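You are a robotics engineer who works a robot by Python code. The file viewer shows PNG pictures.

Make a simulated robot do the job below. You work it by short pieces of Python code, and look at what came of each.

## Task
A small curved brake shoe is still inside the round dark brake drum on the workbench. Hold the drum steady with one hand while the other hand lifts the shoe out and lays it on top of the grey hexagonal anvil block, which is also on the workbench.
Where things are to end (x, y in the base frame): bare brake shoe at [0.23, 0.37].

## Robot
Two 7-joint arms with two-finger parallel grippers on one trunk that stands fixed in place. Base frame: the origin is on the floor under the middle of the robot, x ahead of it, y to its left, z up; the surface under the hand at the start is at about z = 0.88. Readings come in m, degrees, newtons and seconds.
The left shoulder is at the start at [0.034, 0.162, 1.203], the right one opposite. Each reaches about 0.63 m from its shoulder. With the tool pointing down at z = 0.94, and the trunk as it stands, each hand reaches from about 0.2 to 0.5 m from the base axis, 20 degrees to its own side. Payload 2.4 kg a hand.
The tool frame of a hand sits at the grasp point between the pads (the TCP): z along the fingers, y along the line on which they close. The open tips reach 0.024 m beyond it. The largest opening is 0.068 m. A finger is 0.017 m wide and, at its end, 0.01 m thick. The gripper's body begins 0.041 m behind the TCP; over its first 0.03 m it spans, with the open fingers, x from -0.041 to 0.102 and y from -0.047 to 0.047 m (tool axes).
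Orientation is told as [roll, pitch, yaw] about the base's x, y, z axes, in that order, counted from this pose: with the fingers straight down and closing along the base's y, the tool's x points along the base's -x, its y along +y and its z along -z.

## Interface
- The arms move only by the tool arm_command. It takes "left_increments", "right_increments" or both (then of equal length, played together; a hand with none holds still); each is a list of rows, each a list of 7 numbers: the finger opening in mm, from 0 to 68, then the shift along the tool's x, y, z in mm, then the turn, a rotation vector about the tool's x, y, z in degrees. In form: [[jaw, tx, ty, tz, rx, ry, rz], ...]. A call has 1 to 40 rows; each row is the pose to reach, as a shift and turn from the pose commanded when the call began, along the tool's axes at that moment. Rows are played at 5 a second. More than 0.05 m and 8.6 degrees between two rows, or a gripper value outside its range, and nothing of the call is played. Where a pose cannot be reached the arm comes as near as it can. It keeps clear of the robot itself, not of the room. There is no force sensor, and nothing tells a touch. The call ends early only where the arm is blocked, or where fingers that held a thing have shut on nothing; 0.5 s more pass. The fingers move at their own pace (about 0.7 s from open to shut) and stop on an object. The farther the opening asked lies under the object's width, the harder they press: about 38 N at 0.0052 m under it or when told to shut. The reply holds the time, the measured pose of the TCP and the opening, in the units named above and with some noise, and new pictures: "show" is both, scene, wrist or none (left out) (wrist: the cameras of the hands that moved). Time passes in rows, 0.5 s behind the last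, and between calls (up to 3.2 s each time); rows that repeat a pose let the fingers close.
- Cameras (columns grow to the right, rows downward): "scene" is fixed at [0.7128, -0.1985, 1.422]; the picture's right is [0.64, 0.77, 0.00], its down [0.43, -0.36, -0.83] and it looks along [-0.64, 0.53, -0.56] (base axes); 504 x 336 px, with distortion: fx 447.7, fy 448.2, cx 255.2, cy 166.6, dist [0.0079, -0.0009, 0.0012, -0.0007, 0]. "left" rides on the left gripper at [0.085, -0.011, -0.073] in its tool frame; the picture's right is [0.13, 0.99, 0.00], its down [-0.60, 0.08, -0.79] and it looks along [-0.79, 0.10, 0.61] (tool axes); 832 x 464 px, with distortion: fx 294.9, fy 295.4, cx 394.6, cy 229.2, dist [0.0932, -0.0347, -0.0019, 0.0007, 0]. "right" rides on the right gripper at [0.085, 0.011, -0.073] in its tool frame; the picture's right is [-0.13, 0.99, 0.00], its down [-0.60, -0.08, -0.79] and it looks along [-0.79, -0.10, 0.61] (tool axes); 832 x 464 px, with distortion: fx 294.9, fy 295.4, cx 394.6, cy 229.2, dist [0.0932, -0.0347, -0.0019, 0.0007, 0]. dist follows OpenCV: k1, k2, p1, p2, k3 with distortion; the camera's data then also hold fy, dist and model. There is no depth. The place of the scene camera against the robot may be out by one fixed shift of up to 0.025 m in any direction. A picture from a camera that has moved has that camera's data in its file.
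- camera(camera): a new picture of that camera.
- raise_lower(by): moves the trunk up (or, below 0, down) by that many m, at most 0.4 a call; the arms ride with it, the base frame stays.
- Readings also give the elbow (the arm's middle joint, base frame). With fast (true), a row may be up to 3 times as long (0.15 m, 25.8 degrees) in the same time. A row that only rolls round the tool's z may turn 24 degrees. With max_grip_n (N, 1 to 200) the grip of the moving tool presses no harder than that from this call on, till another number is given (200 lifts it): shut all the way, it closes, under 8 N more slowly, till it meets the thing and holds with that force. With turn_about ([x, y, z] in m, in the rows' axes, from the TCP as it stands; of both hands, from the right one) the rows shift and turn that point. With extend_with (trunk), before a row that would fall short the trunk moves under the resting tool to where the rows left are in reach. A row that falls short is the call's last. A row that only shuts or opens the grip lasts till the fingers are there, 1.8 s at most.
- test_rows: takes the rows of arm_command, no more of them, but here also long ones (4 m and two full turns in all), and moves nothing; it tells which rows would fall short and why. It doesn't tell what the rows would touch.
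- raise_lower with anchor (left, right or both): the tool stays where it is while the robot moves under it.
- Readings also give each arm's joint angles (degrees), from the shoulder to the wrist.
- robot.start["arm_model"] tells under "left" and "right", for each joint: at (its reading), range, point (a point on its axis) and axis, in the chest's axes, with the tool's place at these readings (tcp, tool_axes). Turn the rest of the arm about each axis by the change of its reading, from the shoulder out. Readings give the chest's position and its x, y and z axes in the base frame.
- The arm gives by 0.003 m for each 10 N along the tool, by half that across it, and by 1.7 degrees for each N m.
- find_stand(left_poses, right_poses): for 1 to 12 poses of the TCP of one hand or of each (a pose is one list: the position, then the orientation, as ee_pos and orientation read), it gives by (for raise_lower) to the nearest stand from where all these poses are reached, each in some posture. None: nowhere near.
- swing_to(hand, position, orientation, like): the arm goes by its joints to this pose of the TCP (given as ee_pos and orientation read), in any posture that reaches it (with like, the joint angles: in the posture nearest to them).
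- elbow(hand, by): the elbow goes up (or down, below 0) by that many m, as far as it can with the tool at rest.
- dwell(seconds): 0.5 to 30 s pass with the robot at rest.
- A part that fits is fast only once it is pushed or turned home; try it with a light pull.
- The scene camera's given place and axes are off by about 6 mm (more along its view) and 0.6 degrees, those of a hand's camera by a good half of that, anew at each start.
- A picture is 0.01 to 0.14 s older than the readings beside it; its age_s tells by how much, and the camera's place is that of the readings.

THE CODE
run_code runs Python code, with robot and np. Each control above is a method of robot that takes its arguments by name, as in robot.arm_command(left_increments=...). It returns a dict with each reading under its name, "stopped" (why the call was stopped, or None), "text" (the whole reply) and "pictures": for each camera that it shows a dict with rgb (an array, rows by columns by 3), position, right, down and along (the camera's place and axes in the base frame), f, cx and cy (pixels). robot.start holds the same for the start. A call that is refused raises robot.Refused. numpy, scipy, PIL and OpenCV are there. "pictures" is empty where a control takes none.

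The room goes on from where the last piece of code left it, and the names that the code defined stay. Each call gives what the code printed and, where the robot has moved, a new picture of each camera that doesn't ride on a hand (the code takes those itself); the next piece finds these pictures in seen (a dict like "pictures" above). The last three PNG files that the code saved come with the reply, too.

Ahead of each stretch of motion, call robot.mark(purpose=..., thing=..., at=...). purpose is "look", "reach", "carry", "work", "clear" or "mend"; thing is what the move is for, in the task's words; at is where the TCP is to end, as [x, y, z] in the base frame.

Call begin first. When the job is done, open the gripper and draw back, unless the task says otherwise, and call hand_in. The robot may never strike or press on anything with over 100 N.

Request:
begin()

```text
The code runs in /workdir/runs/start0.
clock: 0.0
left_ee_pos: [0.2676, 0.2858, 1.1811]
left_orientation: [0.1, 0.1, 0.0]
left_gripper_width: 0.0679
left_joint angles: [2.8, 117.9, 18.1, 113.1, 122.3, -93.4, 28.8]
left_elbow: [0.0595, 0.3705, 1.3189]
right_ee_pos: [0.3501, 0.0537, 1.1366]
right_orientation: [0.0, 0.0, 0.0]
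right_gripper_width: 0.068
right_joint angles: [103.5, 3.6, -79.2, 78.5, -82.2, 103.0, -103.3]
right_elbow: [0.2683, -0.1516, 1.2494]
trunk travel left (down, up): [-0.416, 0.433]
chest position: [0.0187, 0.0033, 1.2024]
chest axes: [[0.9982, 0.0001, -0.0608], [-0.0002, 1.0, -0.0022], [0.0608, 0.0022, 0.9981]]
at 0 s; pictures: scene
```

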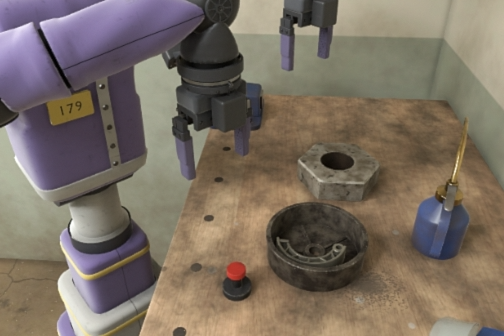

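```python
from PIL import Image
import cv2
print(robot.start.keys())
print(robot.start['arm_model'])
P={}
for c in ['scene','left','right']:
    r=robot.camera(camera=c)
    p=r['pictures'][c]; P[c]=p
    print(c,{k:v for k,v in p.items() if k!='rgb'})
    im=Image.fromarray(p['rgb'])
    if c=='scene': im=im.resize((1512,1008),Image.LANCZOS)
    else: im=im.resize((1664,928),Image.LANCZOS)
    im.save(c+'0.png')
```

```text
dict_keys(['stopped', 'text', 'clock', 'left_ee_pos', 'left_orientation', 'left_gripper_width', 'left_joint angles', 'left_elbow', 'right_ee_pos', 'right_orientation', 'right_gripper_width', 'right_joint angles', 'right_elbow', 'trunk travel left (down, up)', 'chest position', 'chest axes', 'pictures', 'arm_model'])
{'left': {'at': [2.83, 117.93, 18.1, 113.14, 122.31, -93.45, 28.79], 'range': [[-66.0, 170.0], [-23.0, 147.0], [-147.0, 147.0], [2.0, 144.0], [-164.0, 164.0], [-115.0, 115.0], [-172.0, 172.0]], 'point': [[0.015, 0.0985, 0.0003], [0.015, 0.1596, 0.0005], [0.0132, 0.2229, 0.0342], [0.0334, 0.3669, 0.1213], [0.1039, 0.3526, 0.144], [0.2344, 0.2804, 0.1612], [0.2379, 0.2806, 0.1063]], 'axis': [[0.0001, -1.0, -0.0022], [0.9986, 0.0, 0.0536], [0.0252, -0.8825, -0.4696], [0.3552, 0.447, -0.821], [-0.8692, 0.4812, -0.114], [-0.4806, -0.8763, -0.034], [-0.0638, -0.0037, 0.998]], 'slides': [False, False, False, False, False, False, False], 'tcp': [0.245, 0.281, -0.0045], 'tool_axes': [[-0.998, 0.0002, -0.0638], [0.0, 1.0, 0.0037], [0.0638, 0.0037, -0.998]]}, 'right': {'at': [103.49, 3.64, -79.2, 78.48, -82.21, 103.01, -103.35], 'range': [[-66.0, 170.0], [-23.0, 147.0], [-147.0, 147.0], [2.0, 144.0], [-164.0, 164.0], [-115.0, 115.0], [-172.0, 172.0]], 'point': [[0.015, -0.1037, -0.0001], [0.015, -0.1649, -0.0002], [0.0846, -0.1695, 0.0167], [0.2473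, -0.1545, 0.0616], [0.2869, -0.0943, 0.0837], [0.3184, 0.0479, 0.1201], [0.3219, 0.0481, 0.0652]], 'axis': [[0.0001, -1.0, -0.0022], [0.2373, 0.0022, -0.9714], [0.9695, -0.0639, 0.2367], [-0.2446, -0.1891, 0.951], [0.2094, 0.9473, 0.2422], [-0.9712, 0.2304, -0.0615], [0.064, 0.0033, -0.9979]], 'slides': [False, False, False, False, False, False, False], 'tcp': [0.329, 0.0485, -0.0455], 'tool_axes': [[-0.998, -0.0005, -0.064], [-0.0007, 1.0, 0.0033], [0.064, 0.0033, -0.9979]]}}
scene {'position': array([ 0.7128, -0.1985,  1.422 ]), 'right': array([0.643 , 0.7659, 0.    ]), 'down': array([ 0.4282, -0.3595, -0.8291]), 'along': array([-0.635 ,  0.5331, -0.5591]), 'f': 447.7, 'cx': 255.2, 'cy': 166.6, 'fy': 448.2, 'dist': array([ 0.0079, -0.0009,  0.0012, -0.0007,  0.    ]), 'model': 'radial', 'age_s': 0.101}
left {'position': array([0.1847, 0.2754, 1.2558]), 'right': array([-1.299e-01,  9.915e-01, -7.000e-04]), 'down': array([0.6049, 0.0798, 0.7923]), 'along': array([ 0.7857,  0.1025, -0.6101]), 'f': 294.9, 'cx': 394.6, 'cy': 229.2, 'fy': 295.4, 'dist': array([ 0.0932, -0.0347, -0.0019,  0.0007,  0.    ]), 'model': 'radial', 'age_s': 0.085}
right {'position': array([0.2642, 0.0637, 1.2099]), 'right': array([ 0.1278,  0.9918, -0.0012]), 'down': array([ 0.6041, -0.0768,  0.7932]), 'along': array([ 0.7867, -0.1021, -0.6089]), 'f': 294.9, 'cx': 394.6, 'cy': 229.2, 'fy': 295.4, 'dist': array([ 0.0932, -0.0347, -0.0019,  0.0007,  0.    ]), 'model': 'radial', 'age_s': 0.106}
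at 0 s; pictures: scene0.png, left0.png, right0.png
```

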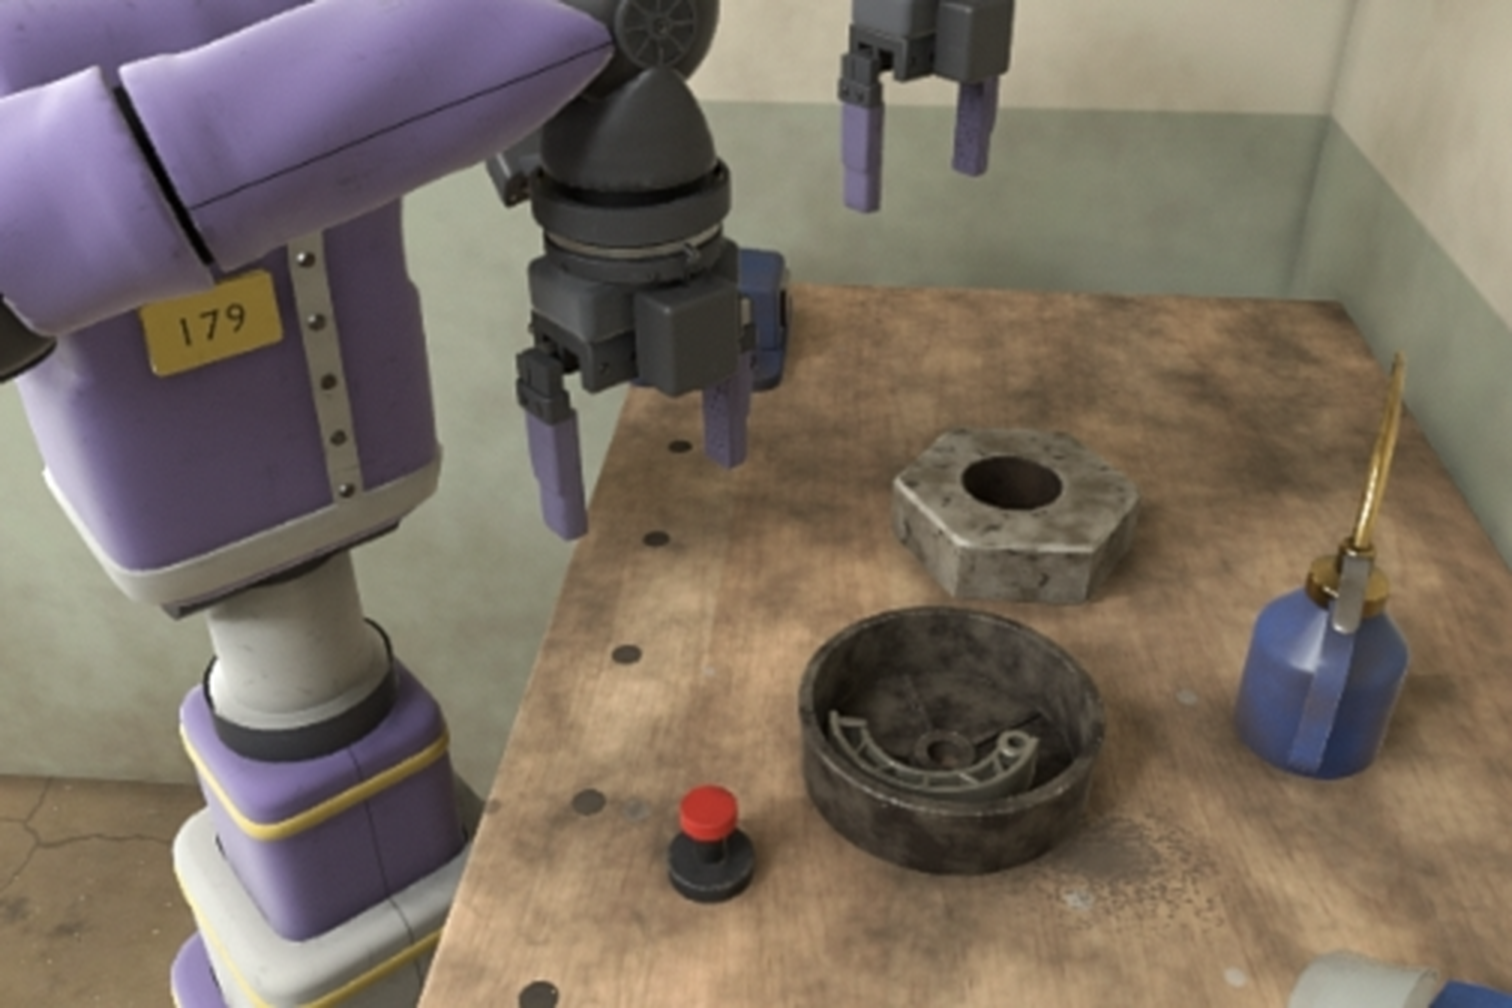

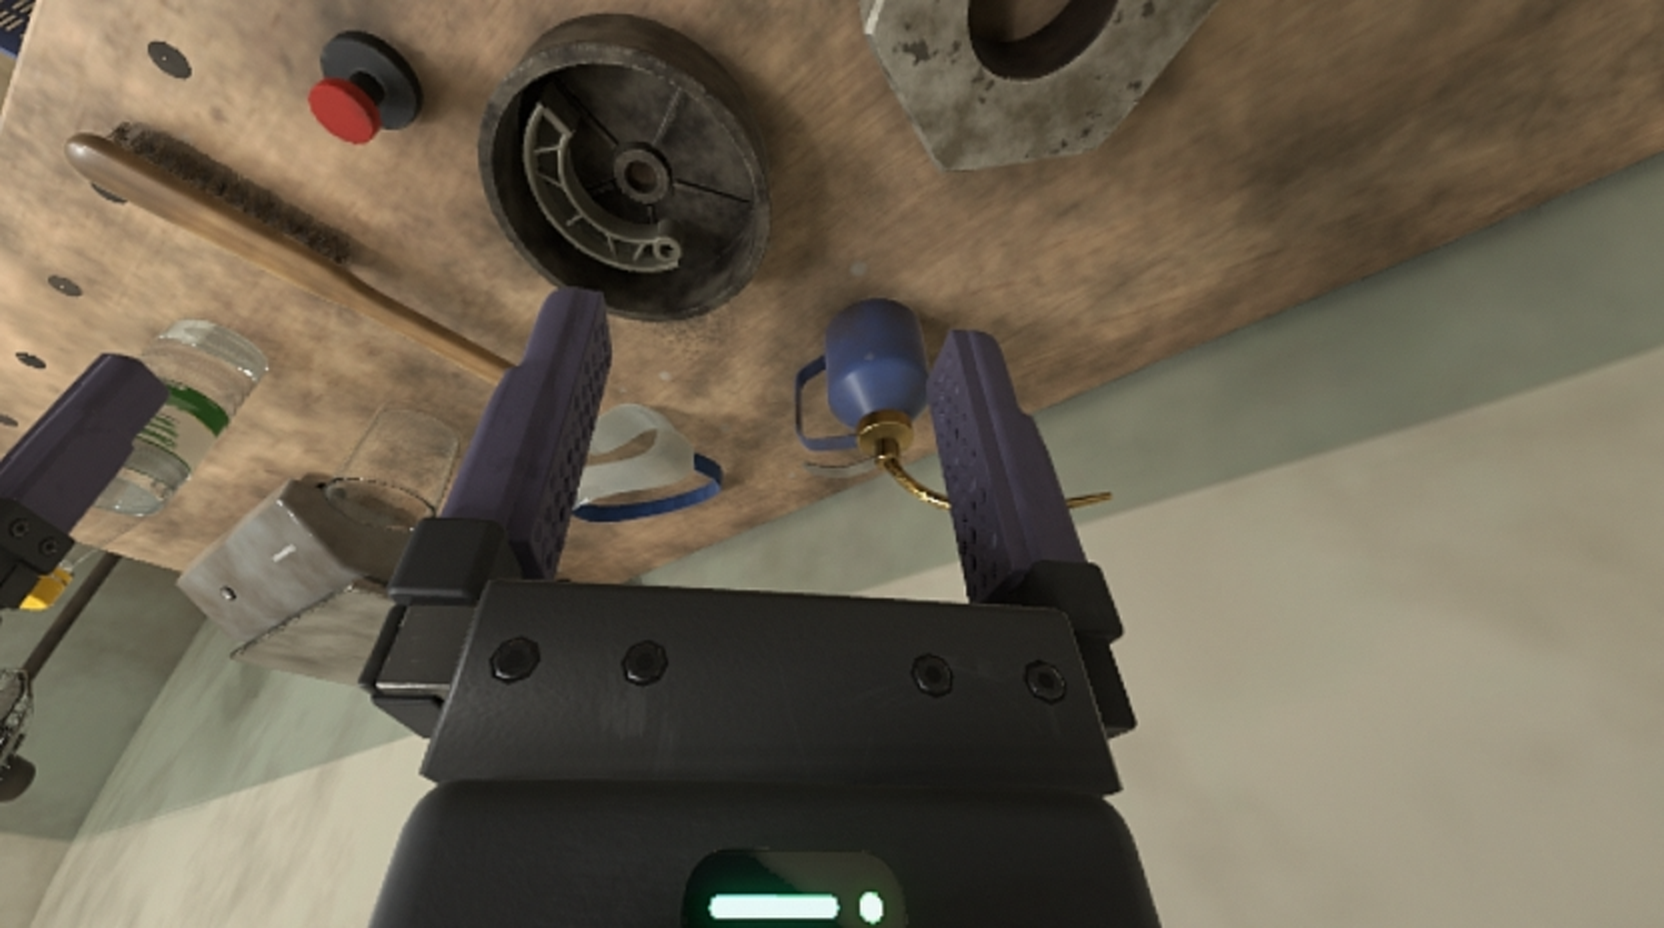

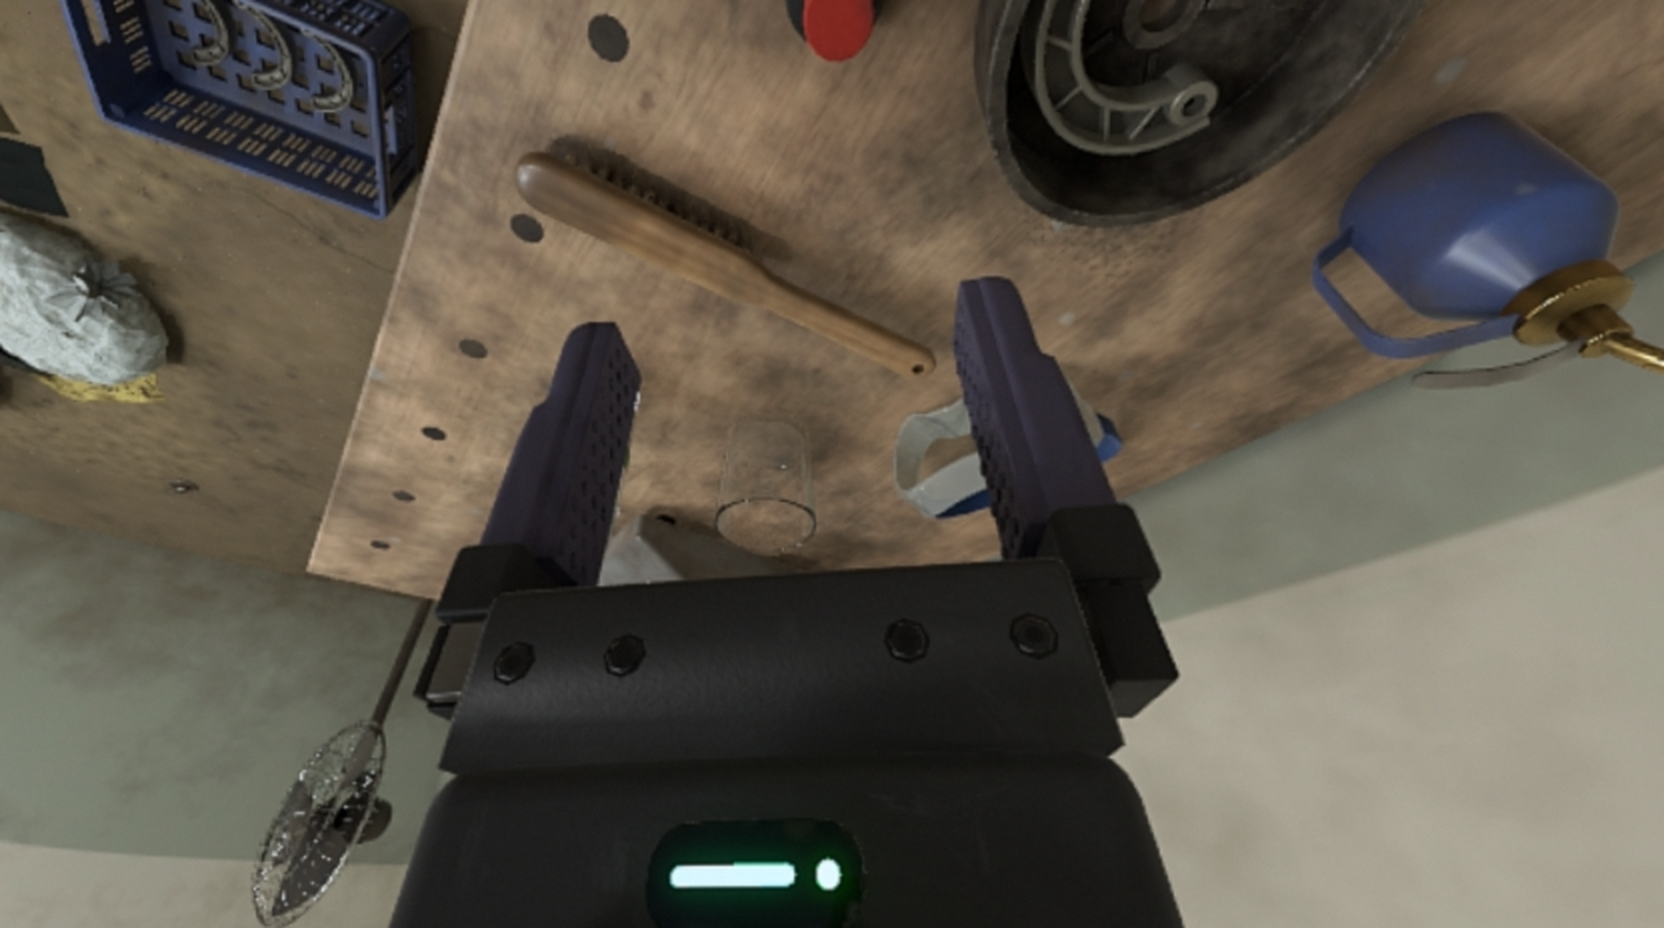

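```python
def crop(p,box,s,name,gamma=1.0,grid=None):
    a=p['rgb'][box[1]:box[3],box[0]:box[2]].astype(np.float32)/255
    a=(np.clip(a,0,1)**gamma*255).astype(np.uint8)
    a=cv2.resize(a,None,fx=s,fy=s,interpolation=cv2.INTER_CUBIC)
    if grid:
        for u in range((box[0]//grid+1)*grid,box[2],grid):
            x=int((u-box[0]+.5)*s); cv2.line(a,(x,0),(x,8),(0,255,0),1); cv2.putText(a,str(u),(x-12,20),0,0.4,(0,255,0),1)
        for v in range((box[1]//grid+1)*grid,box[3],grid):
            y=int((v-box[1]+.5)*s); cv2.line(a,(0,y),(8,y),(0,255,0),1); cv2.putText(a,str(v),(10,y+4),0,0.4,(0,255,0),1)
    if name: Image.fromarray(a).save(name)
    return a
def avg(c,n=6):
    ps=[robot.camera(camera=c)['pictures'][c] for _ in range(n)]
    p=dict(ps[0]); p['rgb']=np.mean([q['rgb'].astype(np.float32) for q in ps],0).round().astype(np.uint8)
    for k in ['position','right','down','along']: p[k]=np.mean([q[k] for q in ps],0)
    return p
for c in P: P[c]=avg(c)
crop(P['scene'],(255,130,395,300),7,'a.png',0.7,10)
crop(P['left'],(225,0,405,170),7,'b.png',0.6,10)
crop(P['right'],(475,0,725,125),6,'c.png',0.6,10)
```

```text
at 0 s; pictures: a.png, b.png, c.png
```

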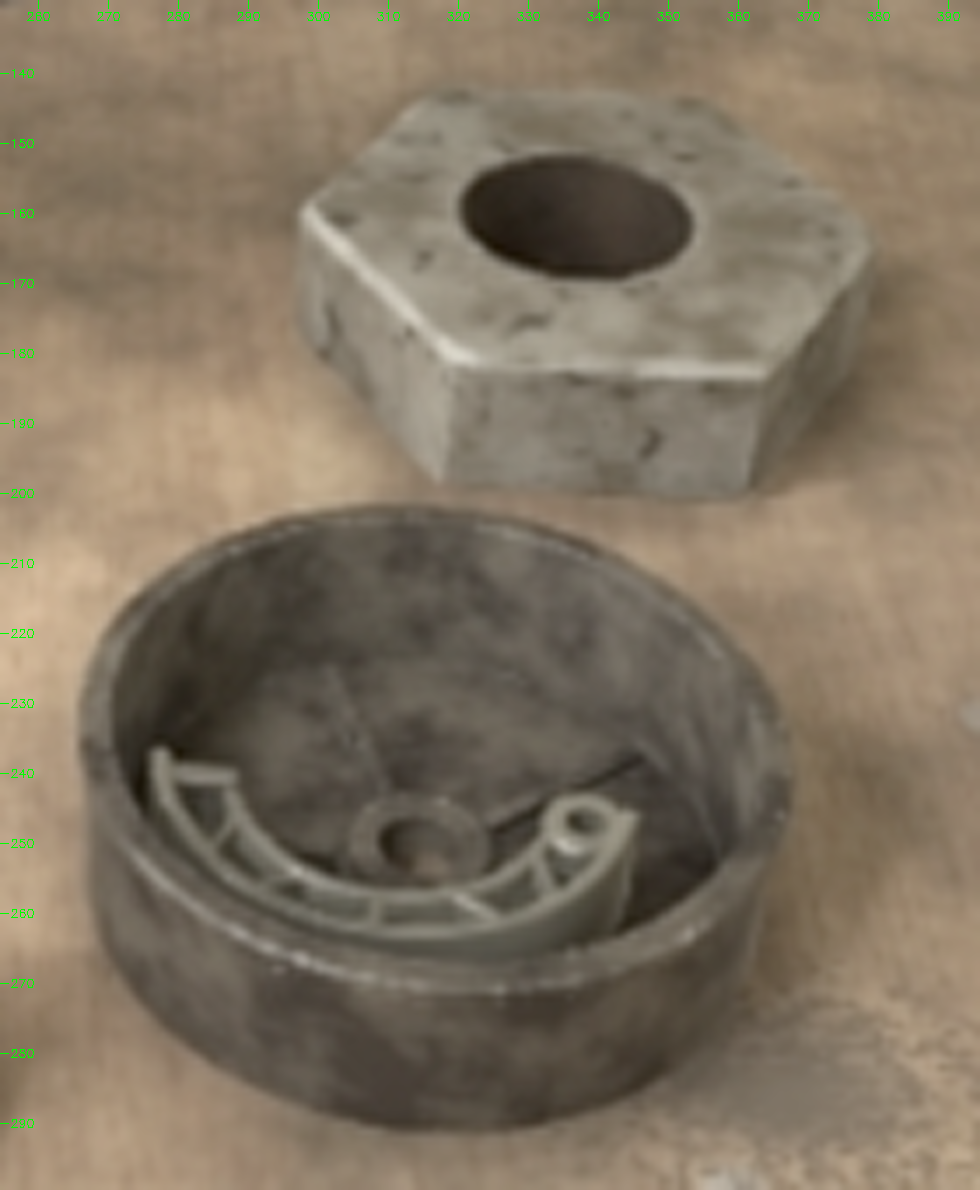

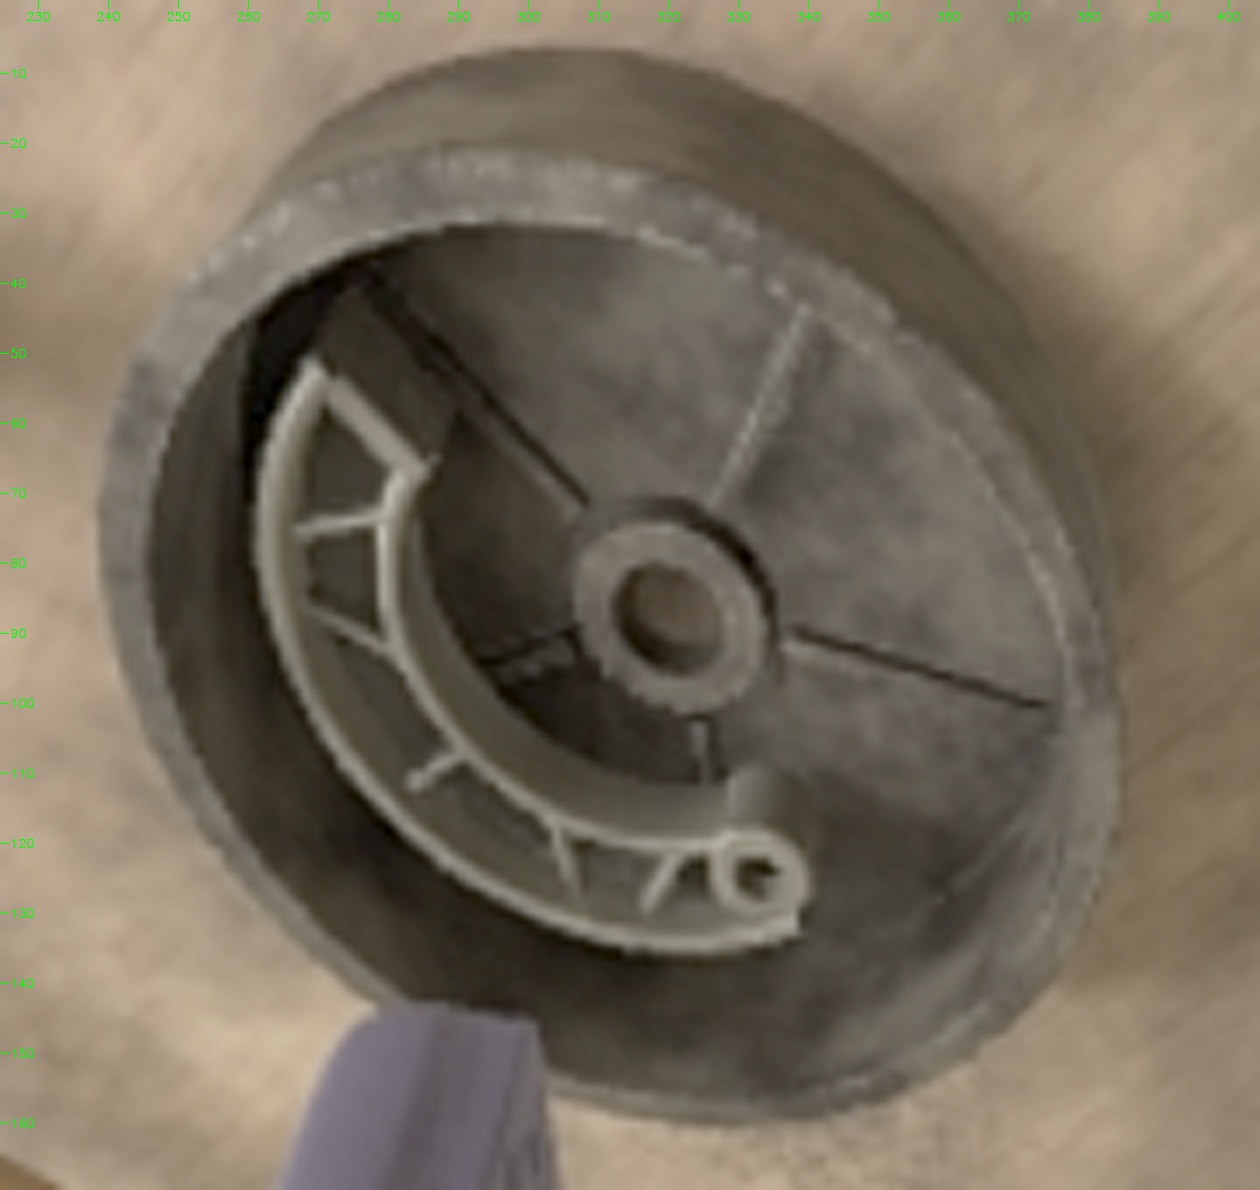

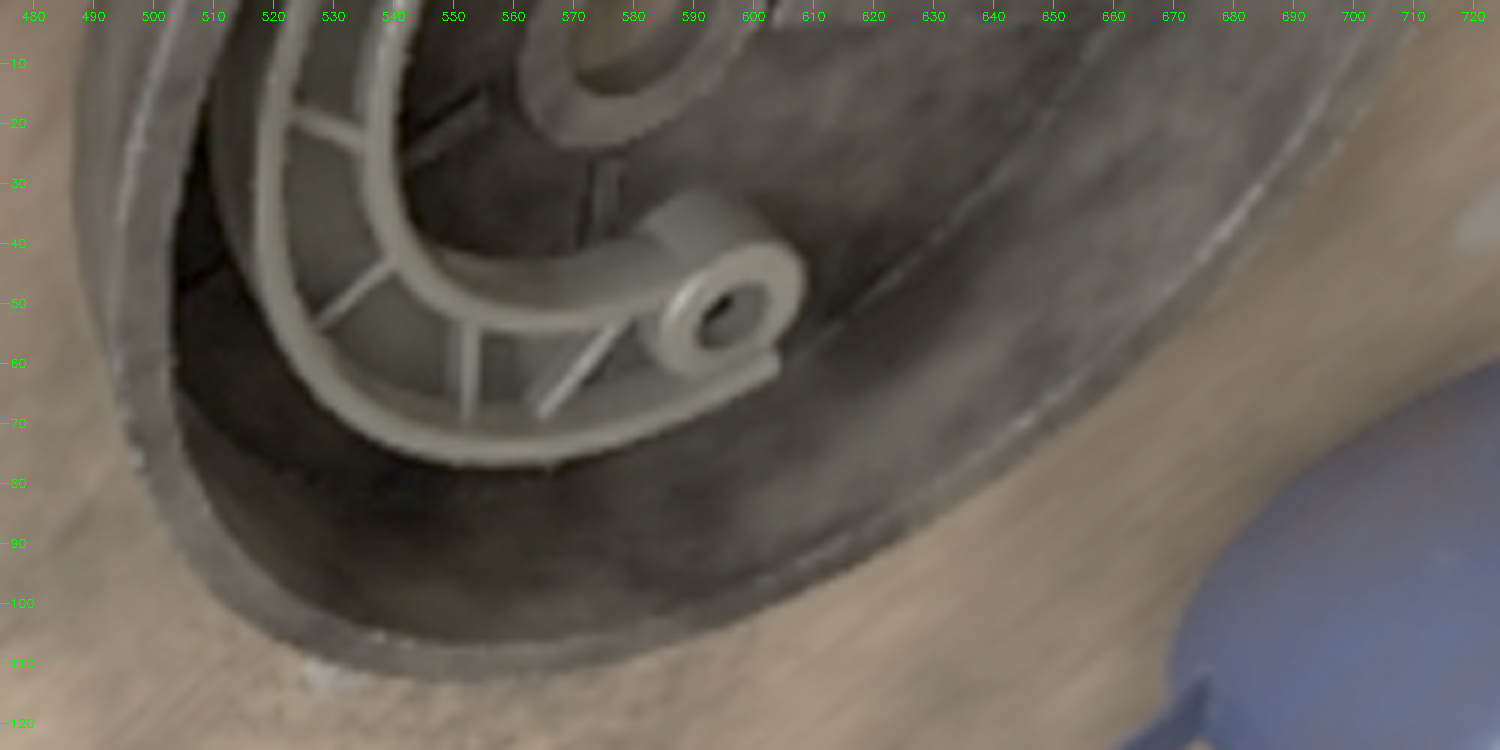

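```python
def K(p): return np.array([[p['f'],0,p['cx']],[0,p['fy'],p['cy']],[0,0,1]])
def Rc(p): return np.stack([p['right'],p['down'],p['along']],1)
def ray(p,uv):
    x=cv2.undistortPointsIter(np.array([[uv]],np.float64),K(p),np.array(p['dist']),None,None,(3,100,1e-9))[0,0]
    d=Rc(p)@np.array([x[0],x[1],1]); return np.array(p['position']),d/np.linalg.norm(d)
def onz(p,uv,z):
    o,d=ray(p,uv); return o+d*(z-o[2])/d[2]
def proj(p,X):
    X=np.atleast_2d(X); c=(X-p['position'])@np.linalg.inv(Rc(p)).T
    return cv2.projectPoints(c.astype(np.float64),np.zeros(3),np.zeros(3),K(p),np.array(p['dist']))[0][:,0]
def tri(obs):
    A=np.zeros((3,3));b=np.zeros(3);rs=[ray(p,uv) for p,uv in obs]
    for o,d in rs:
        M=np.eye(3)-np.outer(d,d);A+=M;b+=M@o
    X=np.linalg.solve(A,b)
    return X,[round(float(np.linalg.norm(np.cross(X-o,d)))*1000,1) for o,d in rs]
np.set_printoptions(precision=4,suppress=True,linewidth=160)
def cs(x,y): return (255+x/7-.5,130+y/7-.5)
def cl(x,y): return (225+x/7-.5,y/7-.5)
def cr(x,y): return (475+x/6-.5,y/6-.5)
S,L,R=P['scene'],P['left'],P['right']
pts={'eye':(cs(581,822),cl(759,873),cr(735,310)),
 'tipE':(cs(636,815),cl(797,928),cr(777,366)),
 'rib3in':(cs(377,895),cl(467,755),cr(397,258)),
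 'rib4in':(cs(456,895),cl(555,820),cr(470,312)),
 'rib2in':(cs(296,873),cl(396,660),cr(372,147)),
 'tipA':(cs(160,750),cl(315,362),None),
 'endAin':(cs(236,777),cl(428,473),None),
 'hub':(cs(419,842),cl(668,618),None),
 'red':((709/3-.5,806/3-.5),(342/2-.5,112/2-.5),(838/2-.5,22/2-.5)),
 'spot1':((1187/3-.5,696/3-.5),(858/2-.5,269/2-.5),(1450/2-.5,71/2-.5)),
 'spot2':((1235/3-.5,977/3-.5),(665/2-.5,377/2-.5),(1066/2-.5,319/2-.5)),
 'hole':((538/3-.5,994/3-.5),(169/2-.5,59/2-.5),(608/2-.5,38/2-.5)),
}
for k,(s,l,r) in pts.items():
    print(k,'SL',tri([(S,s),(L,l)]))
    if r: print('   LR',tri([(L,l),(R,r)]),'SR',tri([(S,s),(R,r)]))
```

```text
eye SL (array([0.406 , 0.2271, 0.9285]), [0.6, 0.6])
   LR (array([0.4105, 0.2258, 0.9187]), [2.2, 2.2]) SR (array([0.4054, 0.2235, 0.9274]), [3.2, 3.2])
tipE SL (array([0.4142, 0.2344, 0.932 ]), [0.2, 0.2])
   LR (array([0.4177, 0.2328, 0.9229]), [2.4, 2.4]) SR (array([0.4134, 0.2318, 0.9297]), [3.7, 3.7])
rib3in SL (array([0.3917, 0.1788, 0.9264]), [1.6, 1.6])
   LR (array([0.3972, 0.1765, 0.9155]), [2.3, 2.3]) SR (array([0.3911, 0.174 , 0.9267]), [2.6, 2.6])
rib4in SL (array([0.4022, 0.192 , 0.9259]), [1.2, 1.2])
   LR (array([0.4072, 0.1898, 0.9148]), [2.8, 2.8]) SR (array([0.4011, 0.1877, 0.9249]), [3.3, 3.3])
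rib2in SL (array([0.3763, 0.1699, 0.9269]), [2.1, 2.1])
   LR (array([0.381 , 0.1683, 0.9178]), [1.9, 1.9]) SR (array([0.3759, 0.1656, 0.9279]), [1.6, 1.6])
tipA SL (array([0.332 , 0.1688, 0.9321]), [1.3, 1.3])
endAin SL (array([0.3464, 0.1801, 0.9275]), [2.0, 2.0])
hub SL (array([0.3741, 0.2111, 0.9085]), [0.7, 0.7])
red SL (array([0.3477, 0.0746, 0.9378]), [2.4, 2.4])
   LR (array([0.353 , 0.0709, 0.929 ]), [0.7, 0.7]) SR (array([0.3485, 0.0707, 0.9414]), [0.3, 0.3])
spot1 SL (array([0.4255, 0.3552, 0.8985]), [1.5, 1.5])
   LR (array([0.429 , 0.3557, 0.8868]), [2.7, 2.7]) SR (array([0.4248, 0.3542, 0.8941]), [5.2, 5.2])
spot2 SL (array([0.5513, 0.2169, 0.8949]), [0.9, 0.9])
   LR (array([0.5547, 0.215 , 0.887 ]), [2.6, 2.6]) SR (array([0.5503, 0.216 , 0.8912]), [3.9, 3.9])
hole SL (array([ 0.3554, -0.0303,  0.894 ]), [3.2, 3.2])
   LR (array([ 0.359 , -0.0321,  0.8885]), [0.8, 0.8]) SR (array([ 0.3551, -0.0315,  0.8961]), [1.7, 1.7])
at 0 s; pictures: none, as the robot has not moved
```

```python
from scipy.spatial.transform import Rotation as Ro
R0=np.diag([-1.,1,-1])
def Rtool(o): return Ro.from_euler('xyz',o,degrees=True).as_matrix()@R0
def ori(Rm): return Ro.from_matrix(Rm@R0.T).as_euler('xyz',degrees=True)
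st=robot.start
rs=[robot.camera(camera='scene') for _ in range(5)]
print(rs[0].keys())
def tipbox(pos,o,w):
    Rm=Rtool(o);out=[]
    for s in(-1,1):
        out.append(np.array([np.array(pos)+Rm@np.array([x,s*(w/2+y),0.024]) for x,y in[(-.0085,0),(.0085,0),(.0085,.01),(-.0085,.01)]]))
    return out
def draw(a,p,box,s,X,col=(0,255,0),closed=True):
    uv=proj(p,X); q=((uv-np.array(box[:2])+.5)*s*16).round().astype(np.int32)
    cv2.polylines(a,[q],closed,col,1,cv2.LINE_AA,4)
box=(160,20,350,190);a=crop(S,box,7,None,0.7,10)
for h in['left','right']:
    for b in tipbox(st[h+'_ee_pos'],st[h+'_orientation'],.068): draw(a,S,box,7,b)
Image.fromarray(a).save('a.png')
for h,p,n in[('left',L,'b.png'),('right',R,'c.png')]:
    box=(240,120,540,260);a=crop(p,box,5,None,0.6,10)
    for b in tipbox(st[h+'_ee_pos'],st[h+'_orientation'],.068): draw(a,p,box,5,b)
    Image.fromarray(a).save(n)
```

```text
dict_keys(['stopped', 'text', 'taken', 'pictures'])
at 0 s; pictures: a.png, b.png, c.png
```

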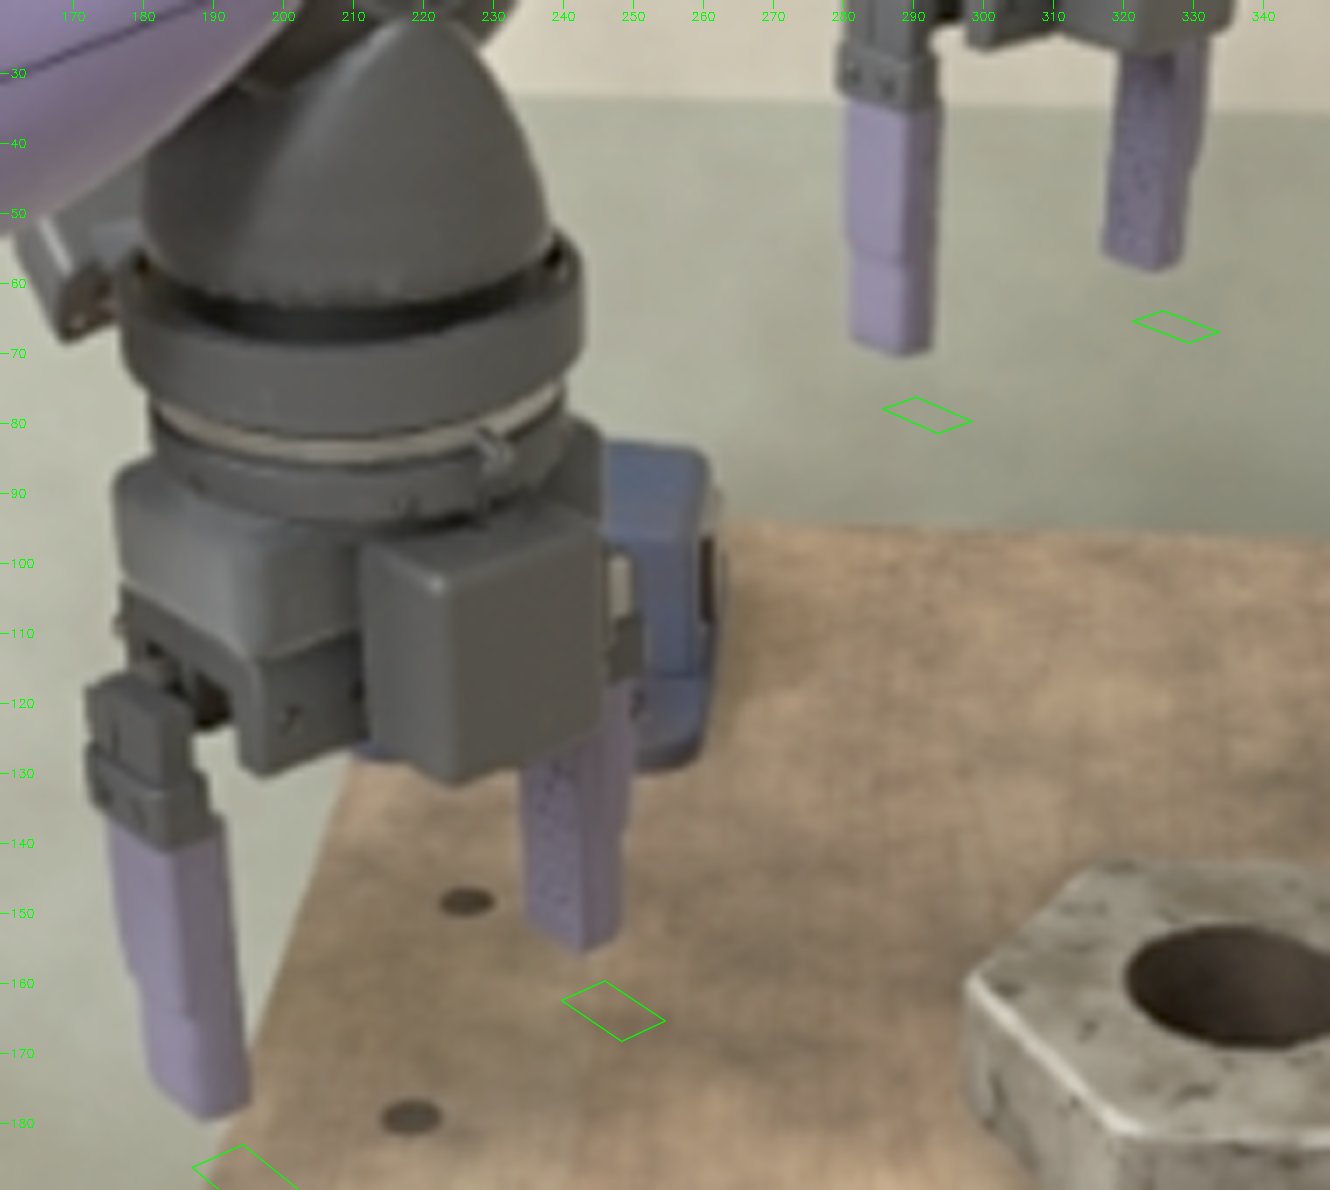

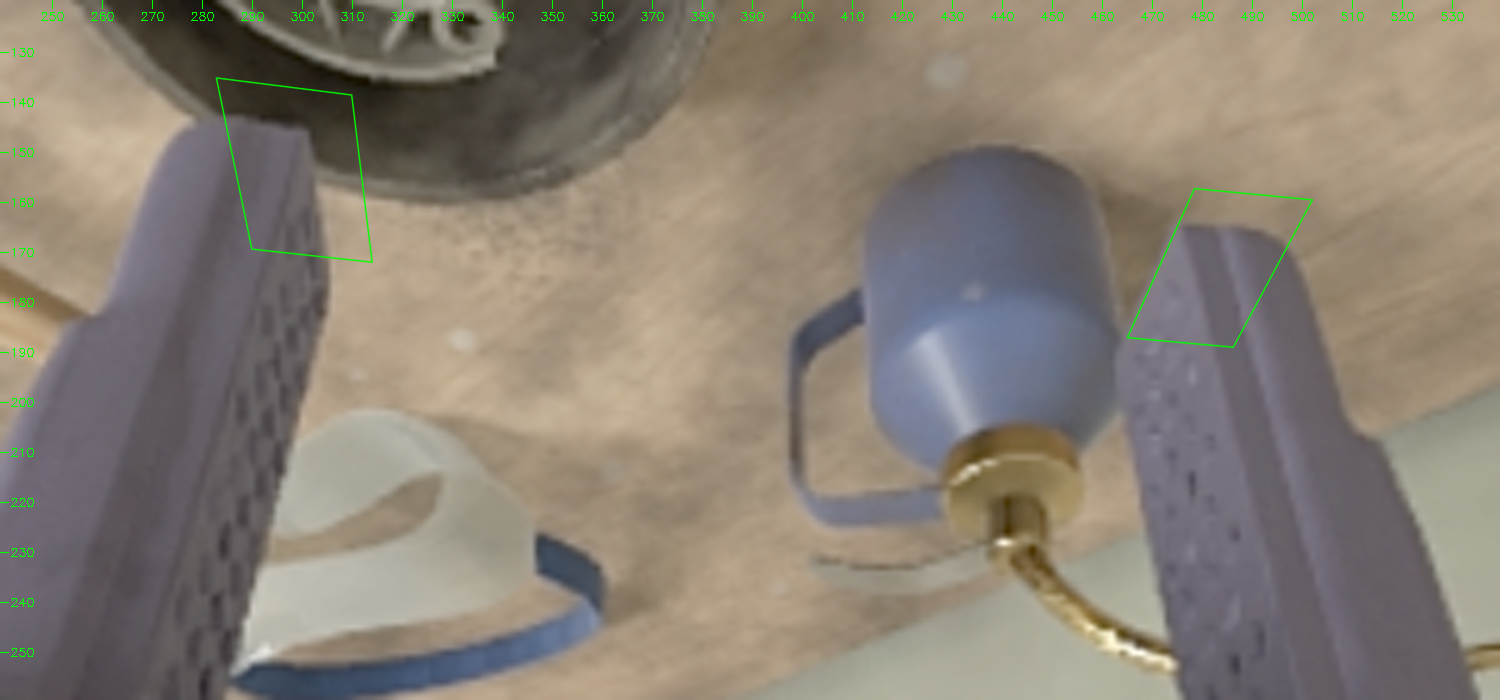

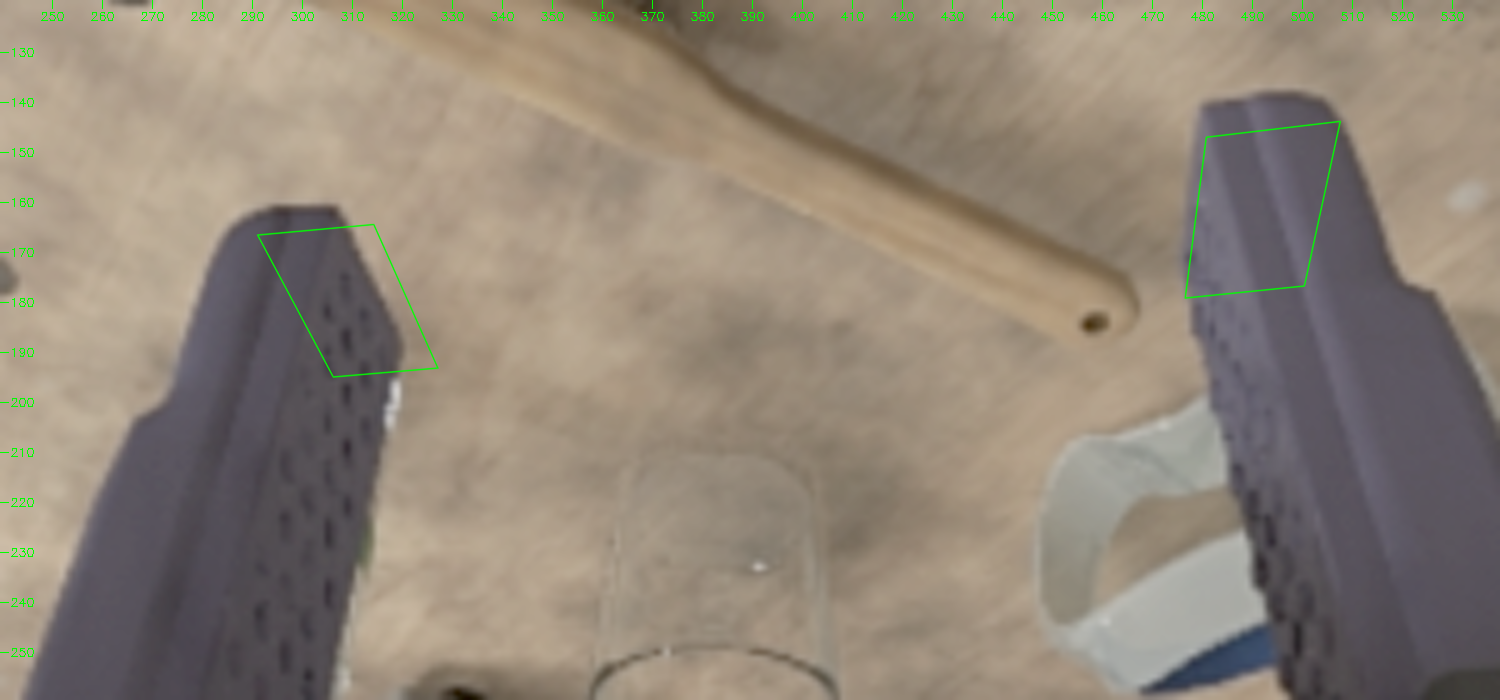

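```python
from scipy.optimize import least_squares
def adj(p,x,Rt=None):
    q=dict(p); Rt=np.eye(3) if Rt is None else Rt
    q['position']=p['position']+Rt@x[:3]; D=Ro.from_rotvec(Rt@x[3:6]).as_matrix()
    for k in['right','down','along']: q[k]=D@p[k]
    return q
def c5(x,y): return (240+x/5-.5,120+y/5-.5)
def c7(x,y): return (160+x/7-.5,20+y/7-.5)
def h2(x,y): return (x/2-.5,y/2-.5)
def h3(x,y): return (x/3-.5,y/3-.5)
pose0={h:(np.array(st[h+'_ee_pos']),Rtool(st[h+'_orientation'])) for h in['left','right']}
fing={'left':[c5(305,128),c5(328,290),c5(1182,226),c5(1115,368)],'right':[c5(338,207),c5(403,342),c5(1201,104),c5(1183,262)]}
scr={'left':[h2(514,659),h2(644,662),h2(932,675),h2(1045,681)],'right':[h2(513,662),h2(624,654),h2(907,639),h2(1034,636)]}
stip={'left':[c7(891,343),c7(1143,258)],'right':[c7(202,1093),c7(575,927)]}
views={'S':(S,'scene',None),'L':(L,'left',pose0['left'][1]),'R':(R,'right',pose0['right'][1])}
obs={k:{n:u for n,u in zip('SLR',v) if u} for k,v in pts.items()}
obs['hexA']={'S':cs(765,372),'L':h2(946,168)}
obs['spot3']={'S':h3(1075,899),'R':cr(328,678)}
flat=['spot1','spot2','hole','spot3']
def bundle():
    names=list(obs); X0=[tri([(views[n][0],u) for n,u in obs[k].items()])[0] for k in names]
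    def un(x):
        c={'scene':x[:6],'left':x[6:12],'right':x[12:18]}
        return c,{n:adj(v[0],c[v[1]],v[2]) for n,v in views.items()},x[18:27],dict(zip(names,x[27:].reshape(-1,3)))
    def f(x):
        c,V,g,X=un(x);r=[]
        r+=list(c['scene'][:3]/.012)+list(c['scene'][3:]/.008)
        for h in['left','right']: r+=list(c[h][:3]/.0025)+list(c[h][3:]/.005)
        r+=[(g[0]-.008)/.001,(g[1]-.034)/.001,(g[2]-.024)/.001,(g[7]-.88)/.006,g[8]]
        for k in names:
            for n,u in obs[k].items(): r+=list((proj(V[n],X[k])[0]-u)/.7)
            if k in flat: r.append((X[k][2]-g[7])/.0005)
        for h,n in[('left','L'),('right','R')]:
            p,Rm=pose0[h]
            F=np.array([[g[0],-g[1],g[2]],[-g[0],-g[1],g[2]],[g[0],g[1],g[2]],[-g[0],g[1],g[2]]])
            r+=list((proj(V[n],p+F@Rm.T)-fing[h]).ravel()/1.)
            F=np.array([[g[3],y,g[4]] for y in(-g[5],-g[6],g[6],g[5])])
            r+=list((proj(V[n],p+F@Rm.T)-scr[h]).ravel()/1.)
            F=np.array([[0,-g[1]-.0045,g[2]],[0,g[1]+.0045,g[2]]])
            r+=list((proj(V['S'],p+F@Rm.T)-stip[h]).ravel()/1.)
        return np.array(r)
    x0=np.r_[np.zeros(18),.008,.034,.024,.015,-.05,.03,.02,.88,0,np.ravel(X0)]
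    s=least_squares(f,x0,x_scale=.003,loss='soft_l1')
    c,V,g,X=un(s.x);print('cost',s.cost,len(s.fun),np.abs(s.fun).max());print(c,g)
    for k in names: print(k,X[k],[np.round(proj(V[n],X[k])[0]-u,1) for n,u in obs[k].items()])
    return c,V,g,X
cal,V,g,X=bundle()
```

```text
cost 13.834760748169243 141 2.395819006139764
{'scene': array([ 0.0115,  0.0015, -0.0101, -0.004 , -0.0007,  0.0012]), 'left': array([ 0.0011,  0.0014,  0.0031, -0.0023, -0.0023, -0.0045]), 'right': array([-0.0029,  0.0015, -0.0004, -0.002 , -0.0006,  0.0049])} [ 0.0081  0.0349  0.0237  0.0199 -0.0503  0.0284  0.0156  0.8812  0.    ]
eye [0.4149 0.2292 0.9134] [array([ 0.2, -0.4]), array([0.1, 0.1]), array([-0.3, -0.1])]
tipE [0.4228 0.2369 0.9166] [array([-0.3, -0.3]), array([ 0.7, -0. ]), array([-0.3,  0.1])]
rib3in [0.4007 0.1791 0.9113] [array([0.3, 0.1]), array([-0.4, -0.2]), array([0.2, 0. ])]
rib4in [0.4109 0.1926 0.9102] [array([-0. ,  0.2]), array([-0.3, -0.6]), array([0.4, 0.4])]
rib2in [0.3849 0.1709 0.9124] [array([ 0.8, -0.5]), array([0., 0.]), array([-0.4, -0.2])]
tipA [0.3389 0.1687 0.9164] [array([-0.7,  0. ]), array([0.2, 0.2])]
endAin [0.3541 0.1808 0.9119] [array([ 0.3, -0. ]), array([-0.1, -0.1])]
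hub [0.3821 0.2124 0.8922] [array([-0.2,  0. ]), array([0.1, 0.1])]
red [0.3565 0.0725 0.9248] [array([-0.1,  0.2]), array([-0.1,  1.7]), array([ 0. , -0.6])]
spot1 [0.434  0.3611 0.8812] [array([-0.2, -0.1]), array([0.2, 0.1]), array([-0.1,  0. ])]
spot2 [0.5621 0.2183 0.8811] [array([-0.3, -0. ]), array([-0.1, -0. ]), array([0.3, 0.5])]
hole [ 0.3631 -0.0327  0.8811] [array([ 0., -0.]), array([-0.3,  0.1]), array([0.3, 0. ])]
hexA [0.3391 0.3856 0.9209] [array([-0.3,  0.1]), array([0.1, 0.1])]
spot3 [0.4876 0.1966 0.8814] [array([0.5, 0.5]), array([-0.1, -0.8])]
at 0 s; pictures: none, as the robot has not moved
```

```python
S2,L2,R2=V['S'],V['L'],V['R']
outer=[(L2,cl(*u)) for u in[(98,520),(130,360),(220,238),(480,148),(700,188),(870,285),(1040,490),(1118,730),(1080,930),(930,1080),(760,1124),(300,925),(150,720)]]+[(R2,cr(*u)) for u in[(500,682),(300,660),(170,540),(700,640),(1000,480),(1200,300)]]+[(S2,cs(*u)) for u in[(80,725),(400,505),(200,555),(650,570),(794,780),(480,995),(250,955),(680,945)]]
inner=[(L2,cl(*u)) for u in[(148,540),(190,385),(300,277),(500,222),(650,243),(190,710),(300,880)]]+[(R2,cr(*u)) for u in[(172,300),(200,500),(300,610),(480,643),(195,120)]]+[(S2,cs(*u)) for u in[(112,725),(160,615),(400,527),(150,838),(300,927),(480,958),(650,918)]]
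def f(x):
    return [np.linalg.norm(onz(p,u,x[2])[:2]-x[:2])-x[3] for p,u in outer]+[np.linalg.norm(onz(p,u,x[2])[:2]-x[:2])-x[4] for p,u in inner]
s=least_squares(f,[.38,.21,.93,.09,.08]);print(s.x,s.fun*1000);drum=s.x
hx=[onz(S2,cs(*u),.9215) for u in[(305,210),(455,358),(765,372),(872,238),(700,98),(432,91)]];print(np.array(hx),np.mean(hx,0))
print([onz(S2,cs(*u),.9215) for u in[(460,207),(693,226),(570,155),(585,280)]])
def ortho(p,z,c,half=.12,n=720,gam=.6):
    t=np.linspace(half,-half,n);XX,YY=np.meshgrid(c[0]+t,c[1]+t,indexing='ij')
    Q=np.stack([XX,YY,np.full_like(XX,z)],-1).reshape(-1,3)
    cc=(Q-p['position'])@np.linalg.inv(Rc(p)).T;x=cc[:,0]/cc[:,2];y=cc[:,1]/cc[:,2];r2=x*x+y*y;k1,k2,p1,p2,_=p['dist']
    u=p['f']*(x*(1+k1*r2+k2*r2*r2)+2*p1*x*y+p2*(r2+2*x*x))+p['cx'];v=p['fy']*(y*(1+k1*r2+k2*r2*r2)+p1*(r2+2*y*y)+2*p2*x*y)+p['cy']
    u[(cc[:,2]<0)|(r2>3.2)]=-10
    a=cv2.remap(p['rgb'],u.reshape(n,n).astype(np.float32),v.reshape(n,n).astype(np.float32),cv2.INTER_CUBIC)
    a=((a/255.)**gam*255).astype(np.uint8)
    stp=.02 if half<.15 else .05
    for w in np.arange(-1,1,stp):
        i=int(round((c[0]+half-w)/2/half*(n-1)));j=int(round((c[1]+half-w)/2/half*(n-1)))
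        if 0<=i<n: a[i,::4]=(0,255,0);cv2.putText(a,'%.2f'%w,(0,i),0,.4,(255,255,0))
        if 0<=j<n: a[::4,j]=(0,255,0);cv2.putText(a,'%.2f'%w,(j,10),0,.4,(255,255,0))
    return a
Image.fromarray(np.hstack([ortho(L2,.915,drum,.11),ortho(S2,.915,drum,.11)])).save('a.png')
Image.fromarray(np.hstack([ortho(L2,.9215,[.27,.4]),ortho(S2,.9215,[.27,.4])])).save('b.png')
Image.fromarray(np.hstack([ortho(L2,.881,[.4,.15],.4),ortho(S2,.881,[.4,.15],.4)])).save('c.png')
```

```text
[0.3827 0.2126 0.9282 0.0796 0.0717] [ 0.1181  0.3884  0.6118  0.4437  0.501   0.3239 -1.0926 -0.7845 -0.4685 -0.3691 -0.4603 -3.0691 -1.4518  0.4416  1.2188 -0.2555  1.126   1.3407  0.0766
 -0.499   0.2266 -1.5932  0.6577  0.3181 -0.0422  2.5303 -0.2375  1.2758  1.0758  0.3633  0.1041  0.0502 -0.5454 -1.835  -0.7041  1.5135  2.4707  1.1441
 -0.0464  0.1856 -0.7074 -0.4391  1.6682 -1.9626 -2.2072 -1.4042]
[[0.2055 0.3474 0.9215]
 [0.2825 0.3275 0.9215]
 [0.3396 0.3855 0.9215]
 [0.3184 0.4591 0.9215]
 [0.2382 0.4815 0.9215]
 [0.1833 0.4228 0.9215]] [0.2613 0.404  0.9215]
[array([0.2329, 0.3823, 0.9215]), array([0.2821, 0.4255, 0.9215]), array([0.2345, 0.4273, 0.9215]), array([0.2804, 0.3817, 0.9215])]
at 0 s; pictures: a.png, b.png, c.png
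```

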